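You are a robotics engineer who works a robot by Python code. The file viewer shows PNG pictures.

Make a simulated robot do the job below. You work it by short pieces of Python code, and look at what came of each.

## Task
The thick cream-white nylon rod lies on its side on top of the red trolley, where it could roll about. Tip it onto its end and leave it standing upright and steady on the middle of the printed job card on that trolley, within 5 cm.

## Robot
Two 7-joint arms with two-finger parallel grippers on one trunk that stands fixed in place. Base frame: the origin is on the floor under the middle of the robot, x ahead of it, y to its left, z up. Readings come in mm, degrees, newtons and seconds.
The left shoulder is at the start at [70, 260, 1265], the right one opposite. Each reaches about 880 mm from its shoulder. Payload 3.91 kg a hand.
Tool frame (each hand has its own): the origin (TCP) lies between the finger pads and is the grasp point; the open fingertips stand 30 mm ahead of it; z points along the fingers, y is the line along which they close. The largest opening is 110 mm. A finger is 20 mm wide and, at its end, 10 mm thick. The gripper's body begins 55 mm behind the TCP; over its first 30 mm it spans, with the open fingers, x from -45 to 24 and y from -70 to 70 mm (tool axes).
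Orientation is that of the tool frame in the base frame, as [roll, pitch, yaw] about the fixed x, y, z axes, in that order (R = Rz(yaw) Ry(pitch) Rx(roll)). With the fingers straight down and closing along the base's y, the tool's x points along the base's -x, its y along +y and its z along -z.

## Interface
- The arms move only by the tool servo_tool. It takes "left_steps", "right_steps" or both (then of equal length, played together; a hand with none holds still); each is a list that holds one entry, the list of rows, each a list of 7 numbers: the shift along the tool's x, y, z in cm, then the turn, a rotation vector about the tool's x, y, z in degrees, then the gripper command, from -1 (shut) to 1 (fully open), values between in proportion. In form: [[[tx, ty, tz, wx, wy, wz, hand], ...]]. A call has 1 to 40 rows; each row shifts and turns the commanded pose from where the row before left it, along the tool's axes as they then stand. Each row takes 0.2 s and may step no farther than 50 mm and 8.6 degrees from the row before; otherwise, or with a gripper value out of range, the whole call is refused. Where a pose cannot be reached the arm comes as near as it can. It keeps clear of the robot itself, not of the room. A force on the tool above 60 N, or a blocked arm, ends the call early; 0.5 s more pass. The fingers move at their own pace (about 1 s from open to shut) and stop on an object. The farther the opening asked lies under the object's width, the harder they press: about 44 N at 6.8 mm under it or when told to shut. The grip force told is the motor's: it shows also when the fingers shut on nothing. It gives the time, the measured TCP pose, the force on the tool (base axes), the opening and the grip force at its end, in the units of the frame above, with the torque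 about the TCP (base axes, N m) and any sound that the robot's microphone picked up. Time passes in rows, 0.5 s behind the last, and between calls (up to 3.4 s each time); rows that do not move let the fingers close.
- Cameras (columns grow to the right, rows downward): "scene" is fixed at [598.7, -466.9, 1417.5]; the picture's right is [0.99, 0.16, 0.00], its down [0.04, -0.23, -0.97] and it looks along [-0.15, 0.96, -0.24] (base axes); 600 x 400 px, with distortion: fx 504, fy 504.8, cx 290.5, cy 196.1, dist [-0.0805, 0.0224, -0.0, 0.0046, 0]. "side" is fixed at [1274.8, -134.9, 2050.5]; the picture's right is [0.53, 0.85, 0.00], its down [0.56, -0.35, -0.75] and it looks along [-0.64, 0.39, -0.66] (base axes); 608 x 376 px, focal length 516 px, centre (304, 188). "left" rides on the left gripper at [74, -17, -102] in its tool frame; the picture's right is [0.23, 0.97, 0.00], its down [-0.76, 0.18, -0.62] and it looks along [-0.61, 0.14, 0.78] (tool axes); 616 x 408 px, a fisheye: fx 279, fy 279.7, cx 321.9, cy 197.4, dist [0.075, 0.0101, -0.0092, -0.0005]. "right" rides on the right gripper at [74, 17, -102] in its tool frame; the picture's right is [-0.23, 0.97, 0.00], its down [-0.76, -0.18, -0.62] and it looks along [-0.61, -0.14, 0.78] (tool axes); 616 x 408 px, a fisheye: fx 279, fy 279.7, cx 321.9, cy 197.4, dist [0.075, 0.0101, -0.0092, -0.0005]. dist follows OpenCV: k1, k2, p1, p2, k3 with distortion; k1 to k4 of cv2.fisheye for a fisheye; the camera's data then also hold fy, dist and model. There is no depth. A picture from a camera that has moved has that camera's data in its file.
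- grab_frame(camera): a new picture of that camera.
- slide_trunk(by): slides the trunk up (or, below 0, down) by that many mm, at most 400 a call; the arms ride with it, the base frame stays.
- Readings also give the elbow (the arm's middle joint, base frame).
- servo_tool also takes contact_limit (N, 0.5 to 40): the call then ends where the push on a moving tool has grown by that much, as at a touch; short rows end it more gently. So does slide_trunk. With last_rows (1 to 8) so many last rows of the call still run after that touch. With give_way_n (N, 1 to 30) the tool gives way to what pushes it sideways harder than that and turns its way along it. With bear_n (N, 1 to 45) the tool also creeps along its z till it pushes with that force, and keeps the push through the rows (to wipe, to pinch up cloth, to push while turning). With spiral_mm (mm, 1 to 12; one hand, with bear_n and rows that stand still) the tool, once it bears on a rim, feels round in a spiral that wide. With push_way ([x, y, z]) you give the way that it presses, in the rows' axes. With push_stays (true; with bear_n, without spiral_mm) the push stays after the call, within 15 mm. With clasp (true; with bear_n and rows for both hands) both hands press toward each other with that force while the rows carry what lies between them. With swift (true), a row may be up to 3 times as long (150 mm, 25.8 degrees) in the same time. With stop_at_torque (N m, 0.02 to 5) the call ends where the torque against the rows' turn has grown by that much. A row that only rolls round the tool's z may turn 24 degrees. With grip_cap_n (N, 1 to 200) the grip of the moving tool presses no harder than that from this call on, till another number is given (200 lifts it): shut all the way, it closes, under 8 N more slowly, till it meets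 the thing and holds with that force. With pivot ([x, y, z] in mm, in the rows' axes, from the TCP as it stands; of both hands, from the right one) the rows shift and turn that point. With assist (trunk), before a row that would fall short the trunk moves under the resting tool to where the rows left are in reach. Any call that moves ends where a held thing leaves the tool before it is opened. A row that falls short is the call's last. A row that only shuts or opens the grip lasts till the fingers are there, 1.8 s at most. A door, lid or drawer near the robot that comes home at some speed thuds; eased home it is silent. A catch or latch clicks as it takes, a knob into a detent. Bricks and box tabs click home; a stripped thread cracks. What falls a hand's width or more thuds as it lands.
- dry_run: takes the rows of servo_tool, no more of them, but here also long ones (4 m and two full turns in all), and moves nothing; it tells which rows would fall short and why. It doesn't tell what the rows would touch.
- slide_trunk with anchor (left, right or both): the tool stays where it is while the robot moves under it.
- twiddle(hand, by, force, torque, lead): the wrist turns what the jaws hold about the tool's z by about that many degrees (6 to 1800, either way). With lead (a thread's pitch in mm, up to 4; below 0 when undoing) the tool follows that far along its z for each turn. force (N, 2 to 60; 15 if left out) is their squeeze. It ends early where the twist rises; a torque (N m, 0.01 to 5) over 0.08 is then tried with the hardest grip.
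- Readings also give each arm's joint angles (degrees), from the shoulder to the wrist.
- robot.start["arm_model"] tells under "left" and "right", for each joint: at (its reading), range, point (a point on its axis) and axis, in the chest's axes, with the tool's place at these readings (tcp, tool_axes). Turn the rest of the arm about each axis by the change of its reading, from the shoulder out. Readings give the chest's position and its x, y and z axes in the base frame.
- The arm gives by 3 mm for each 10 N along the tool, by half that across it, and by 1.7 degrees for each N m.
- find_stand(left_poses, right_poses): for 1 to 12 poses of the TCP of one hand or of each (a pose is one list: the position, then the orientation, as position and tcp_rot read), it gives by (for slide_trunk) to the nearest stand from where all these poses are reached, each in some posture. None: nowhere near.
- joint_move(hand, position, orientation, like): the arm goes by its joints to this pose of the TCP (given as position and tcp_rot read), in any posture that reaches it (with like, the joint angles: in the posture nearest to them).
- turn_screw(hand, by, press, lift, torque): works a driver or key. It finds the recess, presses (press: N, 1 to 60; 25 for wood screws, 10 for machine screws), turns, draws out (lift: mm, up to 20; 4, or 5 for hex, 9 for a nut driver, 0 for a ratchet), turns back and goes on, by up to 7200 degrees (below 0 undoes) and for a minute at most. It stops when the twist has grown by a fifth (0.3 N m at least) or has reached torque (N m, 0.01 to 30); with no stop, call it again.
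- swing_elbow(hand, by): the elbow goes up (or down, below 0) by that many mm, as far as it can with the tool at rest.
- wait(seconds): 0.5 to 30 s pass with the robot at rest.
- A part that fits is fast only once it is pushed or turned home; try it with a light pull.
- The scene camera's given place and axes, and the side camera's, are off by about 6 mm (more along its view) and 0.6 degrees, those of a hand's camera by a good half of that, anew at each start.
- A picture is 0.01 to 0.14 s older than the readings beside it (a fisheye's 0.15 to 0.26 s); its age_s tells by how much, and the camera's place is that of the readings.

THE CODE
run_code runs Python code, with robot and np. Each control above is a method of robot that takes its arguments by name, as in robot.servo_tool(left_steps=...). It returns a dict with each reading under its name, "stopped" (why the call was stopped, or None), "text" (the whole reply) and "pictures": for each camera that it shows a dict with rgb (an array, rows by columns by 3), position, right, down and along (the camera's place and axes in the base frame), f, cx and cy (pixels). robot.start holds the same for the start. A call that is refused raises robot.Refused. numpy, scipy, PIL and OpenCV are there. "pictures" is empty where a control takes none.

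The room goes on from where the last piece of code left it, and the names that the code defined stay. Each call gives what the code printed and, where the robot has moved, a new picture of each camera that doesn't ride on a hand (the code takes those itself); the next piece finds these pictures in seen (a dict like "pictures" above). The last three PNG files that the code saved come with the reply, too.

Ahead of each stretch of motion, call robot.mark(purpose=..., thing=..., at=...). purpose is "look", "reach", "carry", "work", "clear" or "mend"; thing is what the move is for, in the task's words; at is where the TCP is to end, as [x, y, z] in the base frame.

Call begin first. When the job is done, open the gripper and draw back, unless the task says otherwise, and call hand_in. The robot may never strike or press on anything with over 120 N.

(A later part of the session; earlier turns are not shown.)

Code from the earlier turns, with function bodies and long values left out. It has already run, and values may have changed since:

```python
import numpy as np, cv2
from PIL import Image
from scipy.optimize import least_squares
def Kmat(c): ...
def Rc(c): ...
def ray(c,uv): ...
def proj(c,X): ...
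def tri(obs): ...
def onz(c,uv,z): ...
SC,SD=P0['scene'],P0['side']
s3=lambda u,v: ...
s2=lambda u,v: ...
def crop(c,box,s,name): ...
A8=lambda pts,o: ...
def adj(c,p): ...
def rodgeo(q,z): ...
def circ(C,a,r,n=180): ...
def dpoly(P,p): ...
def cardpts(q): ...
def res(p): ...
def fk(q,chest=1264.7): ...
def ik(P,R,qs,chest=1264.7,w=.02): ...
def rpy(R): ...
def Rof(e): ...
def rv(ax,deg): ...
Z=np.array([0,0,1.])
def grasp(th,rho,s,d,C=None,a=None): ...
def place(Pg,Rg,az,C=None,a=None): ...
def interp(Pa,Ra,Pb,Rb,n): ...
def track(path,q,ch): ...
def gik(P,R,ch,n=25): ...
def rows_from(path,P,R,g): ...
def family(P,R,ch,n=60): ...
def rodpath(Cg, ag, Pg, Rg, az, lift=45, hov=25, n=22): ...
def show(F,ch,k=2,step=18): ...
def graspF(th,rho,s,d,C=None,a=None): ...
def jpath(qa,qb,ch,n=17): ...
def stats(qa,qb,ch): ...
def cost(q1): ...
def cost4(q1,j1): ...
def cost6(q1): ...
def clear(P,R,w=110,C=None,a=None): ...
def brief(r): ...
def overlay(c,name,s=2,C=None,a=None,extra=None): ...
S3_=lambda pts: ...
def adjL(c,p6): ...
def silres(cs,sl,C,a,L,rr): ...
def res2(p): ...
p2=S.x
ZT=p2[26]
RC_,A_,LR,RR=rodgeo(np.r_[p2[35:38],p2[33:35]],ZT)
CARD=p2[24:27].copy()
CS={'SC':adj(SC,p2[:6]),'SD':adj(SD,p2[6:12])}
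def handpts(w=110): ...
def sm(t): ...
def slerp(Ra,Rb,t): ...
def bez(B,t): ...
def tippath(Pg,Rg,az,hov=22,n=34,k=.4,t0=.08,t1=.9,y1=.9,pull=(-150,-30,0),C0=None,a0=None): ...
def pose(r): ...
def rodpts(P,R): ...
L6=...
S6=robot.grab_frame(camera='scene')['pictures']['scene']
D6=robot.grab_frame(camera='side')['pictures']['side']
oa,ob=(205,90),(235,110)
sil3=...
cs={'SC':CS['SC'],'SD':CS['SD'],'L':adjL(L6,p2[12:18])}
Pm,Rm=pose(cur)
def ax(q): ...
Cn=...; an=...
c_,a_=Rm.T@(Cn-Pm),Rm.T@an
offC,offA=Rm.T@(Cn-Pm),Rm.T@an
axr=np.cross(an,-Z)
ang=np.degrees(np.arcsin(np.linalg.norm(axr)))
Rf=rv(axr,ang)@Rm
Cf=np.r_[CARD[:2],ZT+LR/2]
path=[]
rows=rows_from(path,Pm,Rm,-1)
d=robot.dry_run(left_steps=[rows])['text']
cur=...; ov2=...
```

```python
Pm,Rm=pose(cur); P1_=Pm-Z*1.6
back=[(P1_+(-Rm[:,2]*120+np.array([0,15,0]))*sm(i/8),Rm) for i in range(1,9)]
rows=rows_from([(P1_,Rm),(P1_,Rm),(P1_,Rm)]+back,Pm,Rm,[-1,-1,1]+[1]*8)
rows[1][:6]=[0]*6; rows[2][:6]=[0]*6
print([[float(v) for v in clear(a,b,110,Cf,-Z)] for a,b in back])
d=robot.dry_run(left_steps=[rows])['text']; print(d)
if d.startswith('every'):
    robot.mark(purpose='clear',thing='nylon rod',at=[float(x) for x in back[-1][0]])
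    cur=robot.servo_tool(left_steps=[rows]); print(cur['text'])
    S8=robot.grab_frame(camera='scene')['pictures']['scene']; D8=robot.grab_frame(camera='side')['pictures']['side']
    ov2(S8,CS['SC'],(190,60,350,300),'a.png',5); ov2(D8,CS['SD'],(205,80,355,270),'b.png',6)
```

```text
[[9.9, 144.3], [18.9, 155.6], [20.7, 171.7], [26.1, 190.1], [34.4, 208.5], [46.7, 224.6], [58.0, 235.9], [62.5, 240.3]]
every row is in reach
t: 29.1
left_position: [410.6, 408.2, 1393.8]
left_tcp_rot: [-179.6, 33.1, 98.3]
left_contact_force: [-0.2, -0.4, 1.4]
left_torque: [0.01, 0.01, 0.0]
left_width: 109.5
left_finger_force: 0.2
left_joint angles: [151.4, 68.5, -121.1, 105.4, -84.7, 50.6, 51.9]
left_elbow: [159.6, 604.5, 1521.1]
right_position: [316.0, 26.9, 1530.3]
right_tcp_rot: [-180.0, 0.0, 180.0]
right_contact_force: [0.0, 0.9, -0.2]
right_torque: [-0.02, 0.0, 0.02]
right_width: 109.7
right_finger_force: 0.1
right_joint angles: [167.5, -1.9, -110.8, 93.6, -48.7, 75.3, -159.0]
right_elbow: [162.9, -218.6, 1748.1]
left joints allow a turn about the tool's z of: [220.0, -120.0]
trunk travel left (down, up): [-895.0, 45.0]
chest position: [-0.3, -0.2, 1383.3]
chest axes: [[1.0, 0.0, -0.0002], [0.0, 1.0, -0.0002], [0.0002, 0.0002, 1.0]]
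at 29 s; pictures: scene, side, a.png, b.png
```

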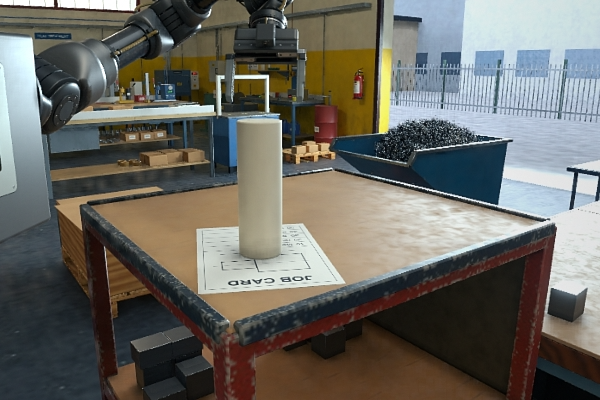

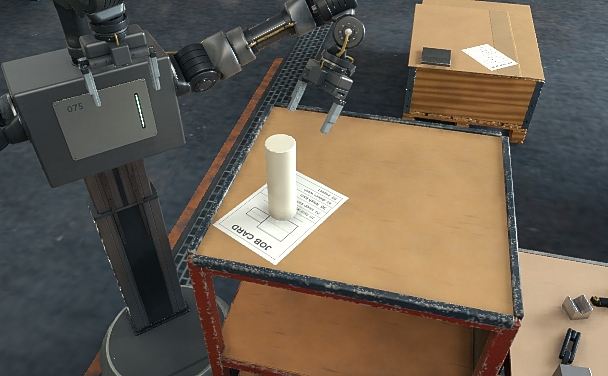

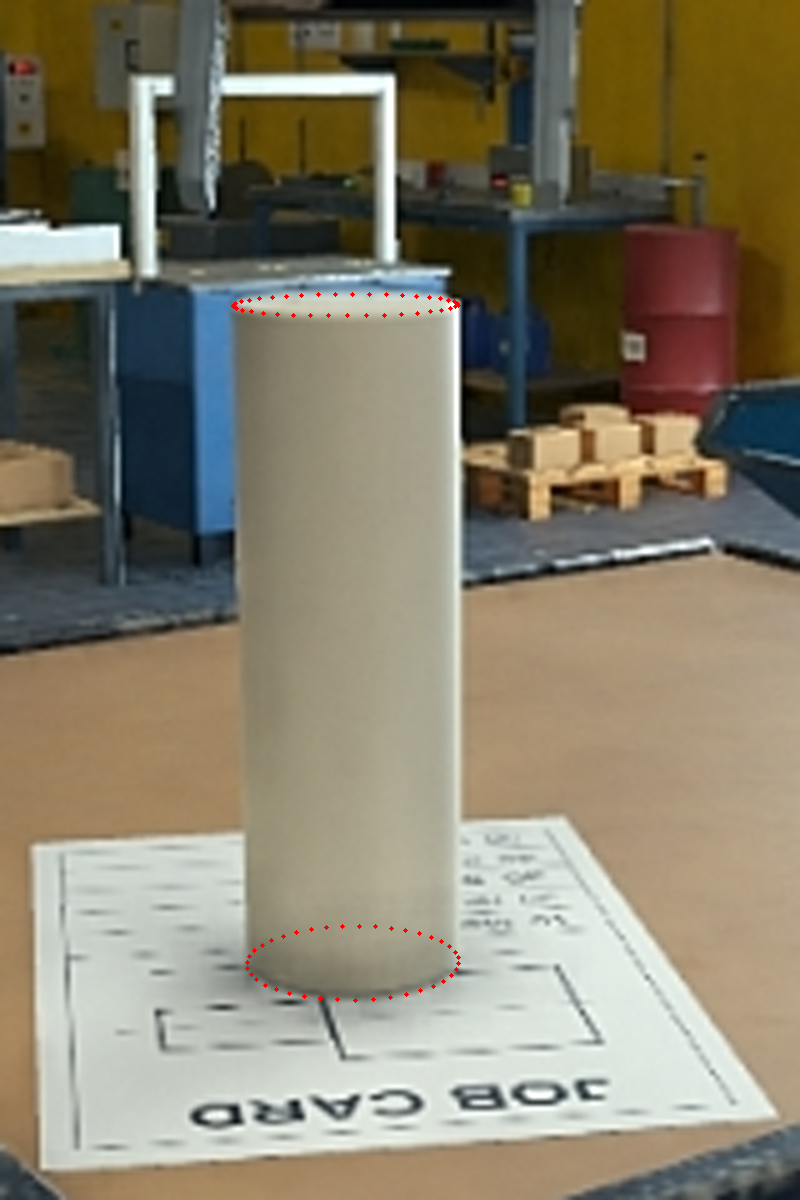

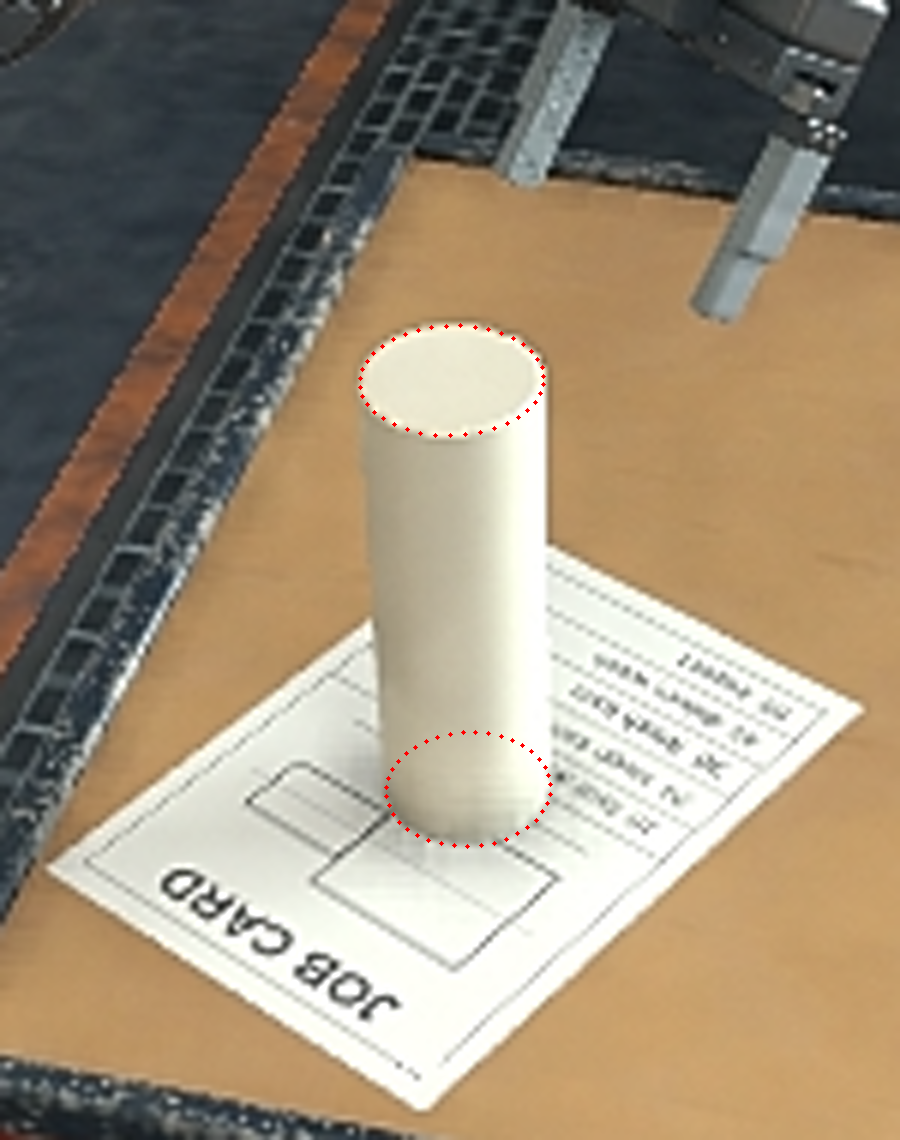

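```python
S9=robot.grab_frame(camera='scene')['pictures']['scene']; D9=robot.grab_frame(camera='side')['pictures']['side']
ov2(D9,CS['SD'],(205,80,355,270),'b.png',5)
df=lambda a,b:np.clip(np.abs(cv2.GaussianBlur(a['rgb'],(3,3),0).astype(int)-cv2.GaussianBlur(b['rgb'],(3,3),0).astype(int))*3,0,255).astype(np.uint8)
top=np.hstack([df(S9,SC)[:376],df(D9,SD)]); bot=np.hstack([df(S9,S8)[:376],df(D9,D8)])
Image.fromarray(np.vstack([top,bot])).save('diff.png')
```

```text
at 29 s; pictures: b.png, diff.png
```

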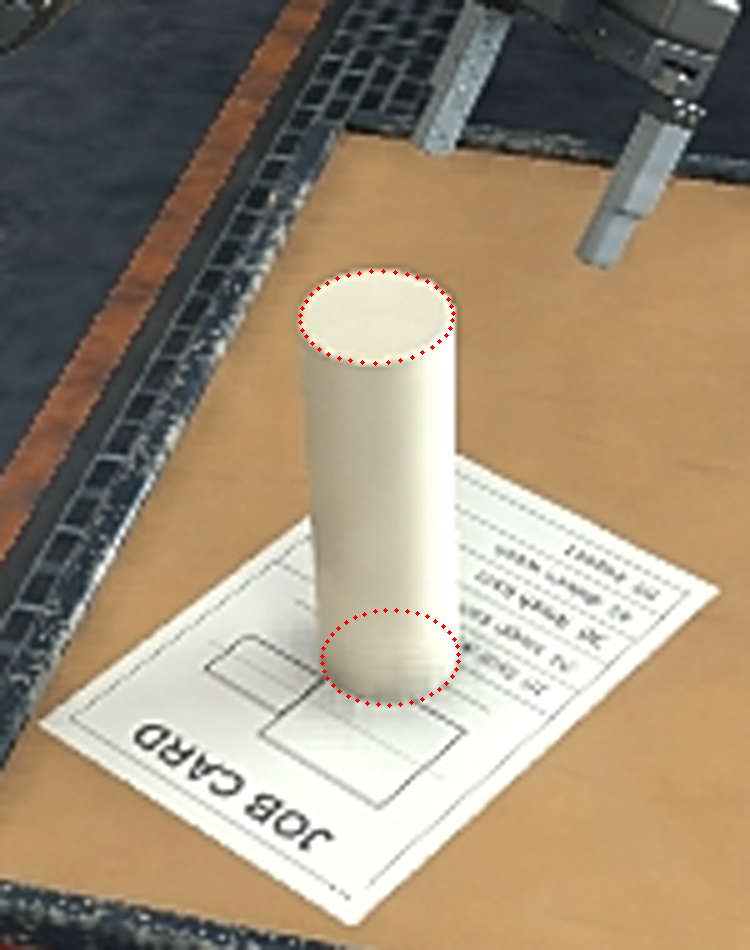

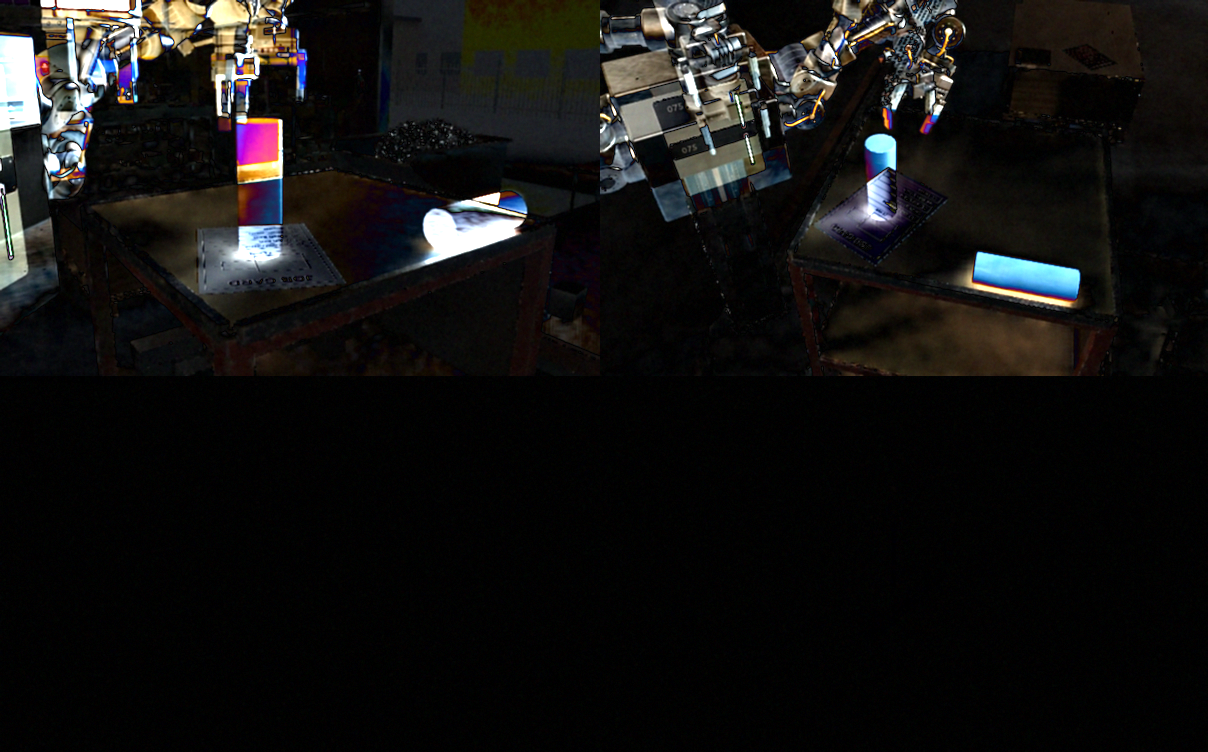

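Request:
hand_in()

```text
Handed in.
```

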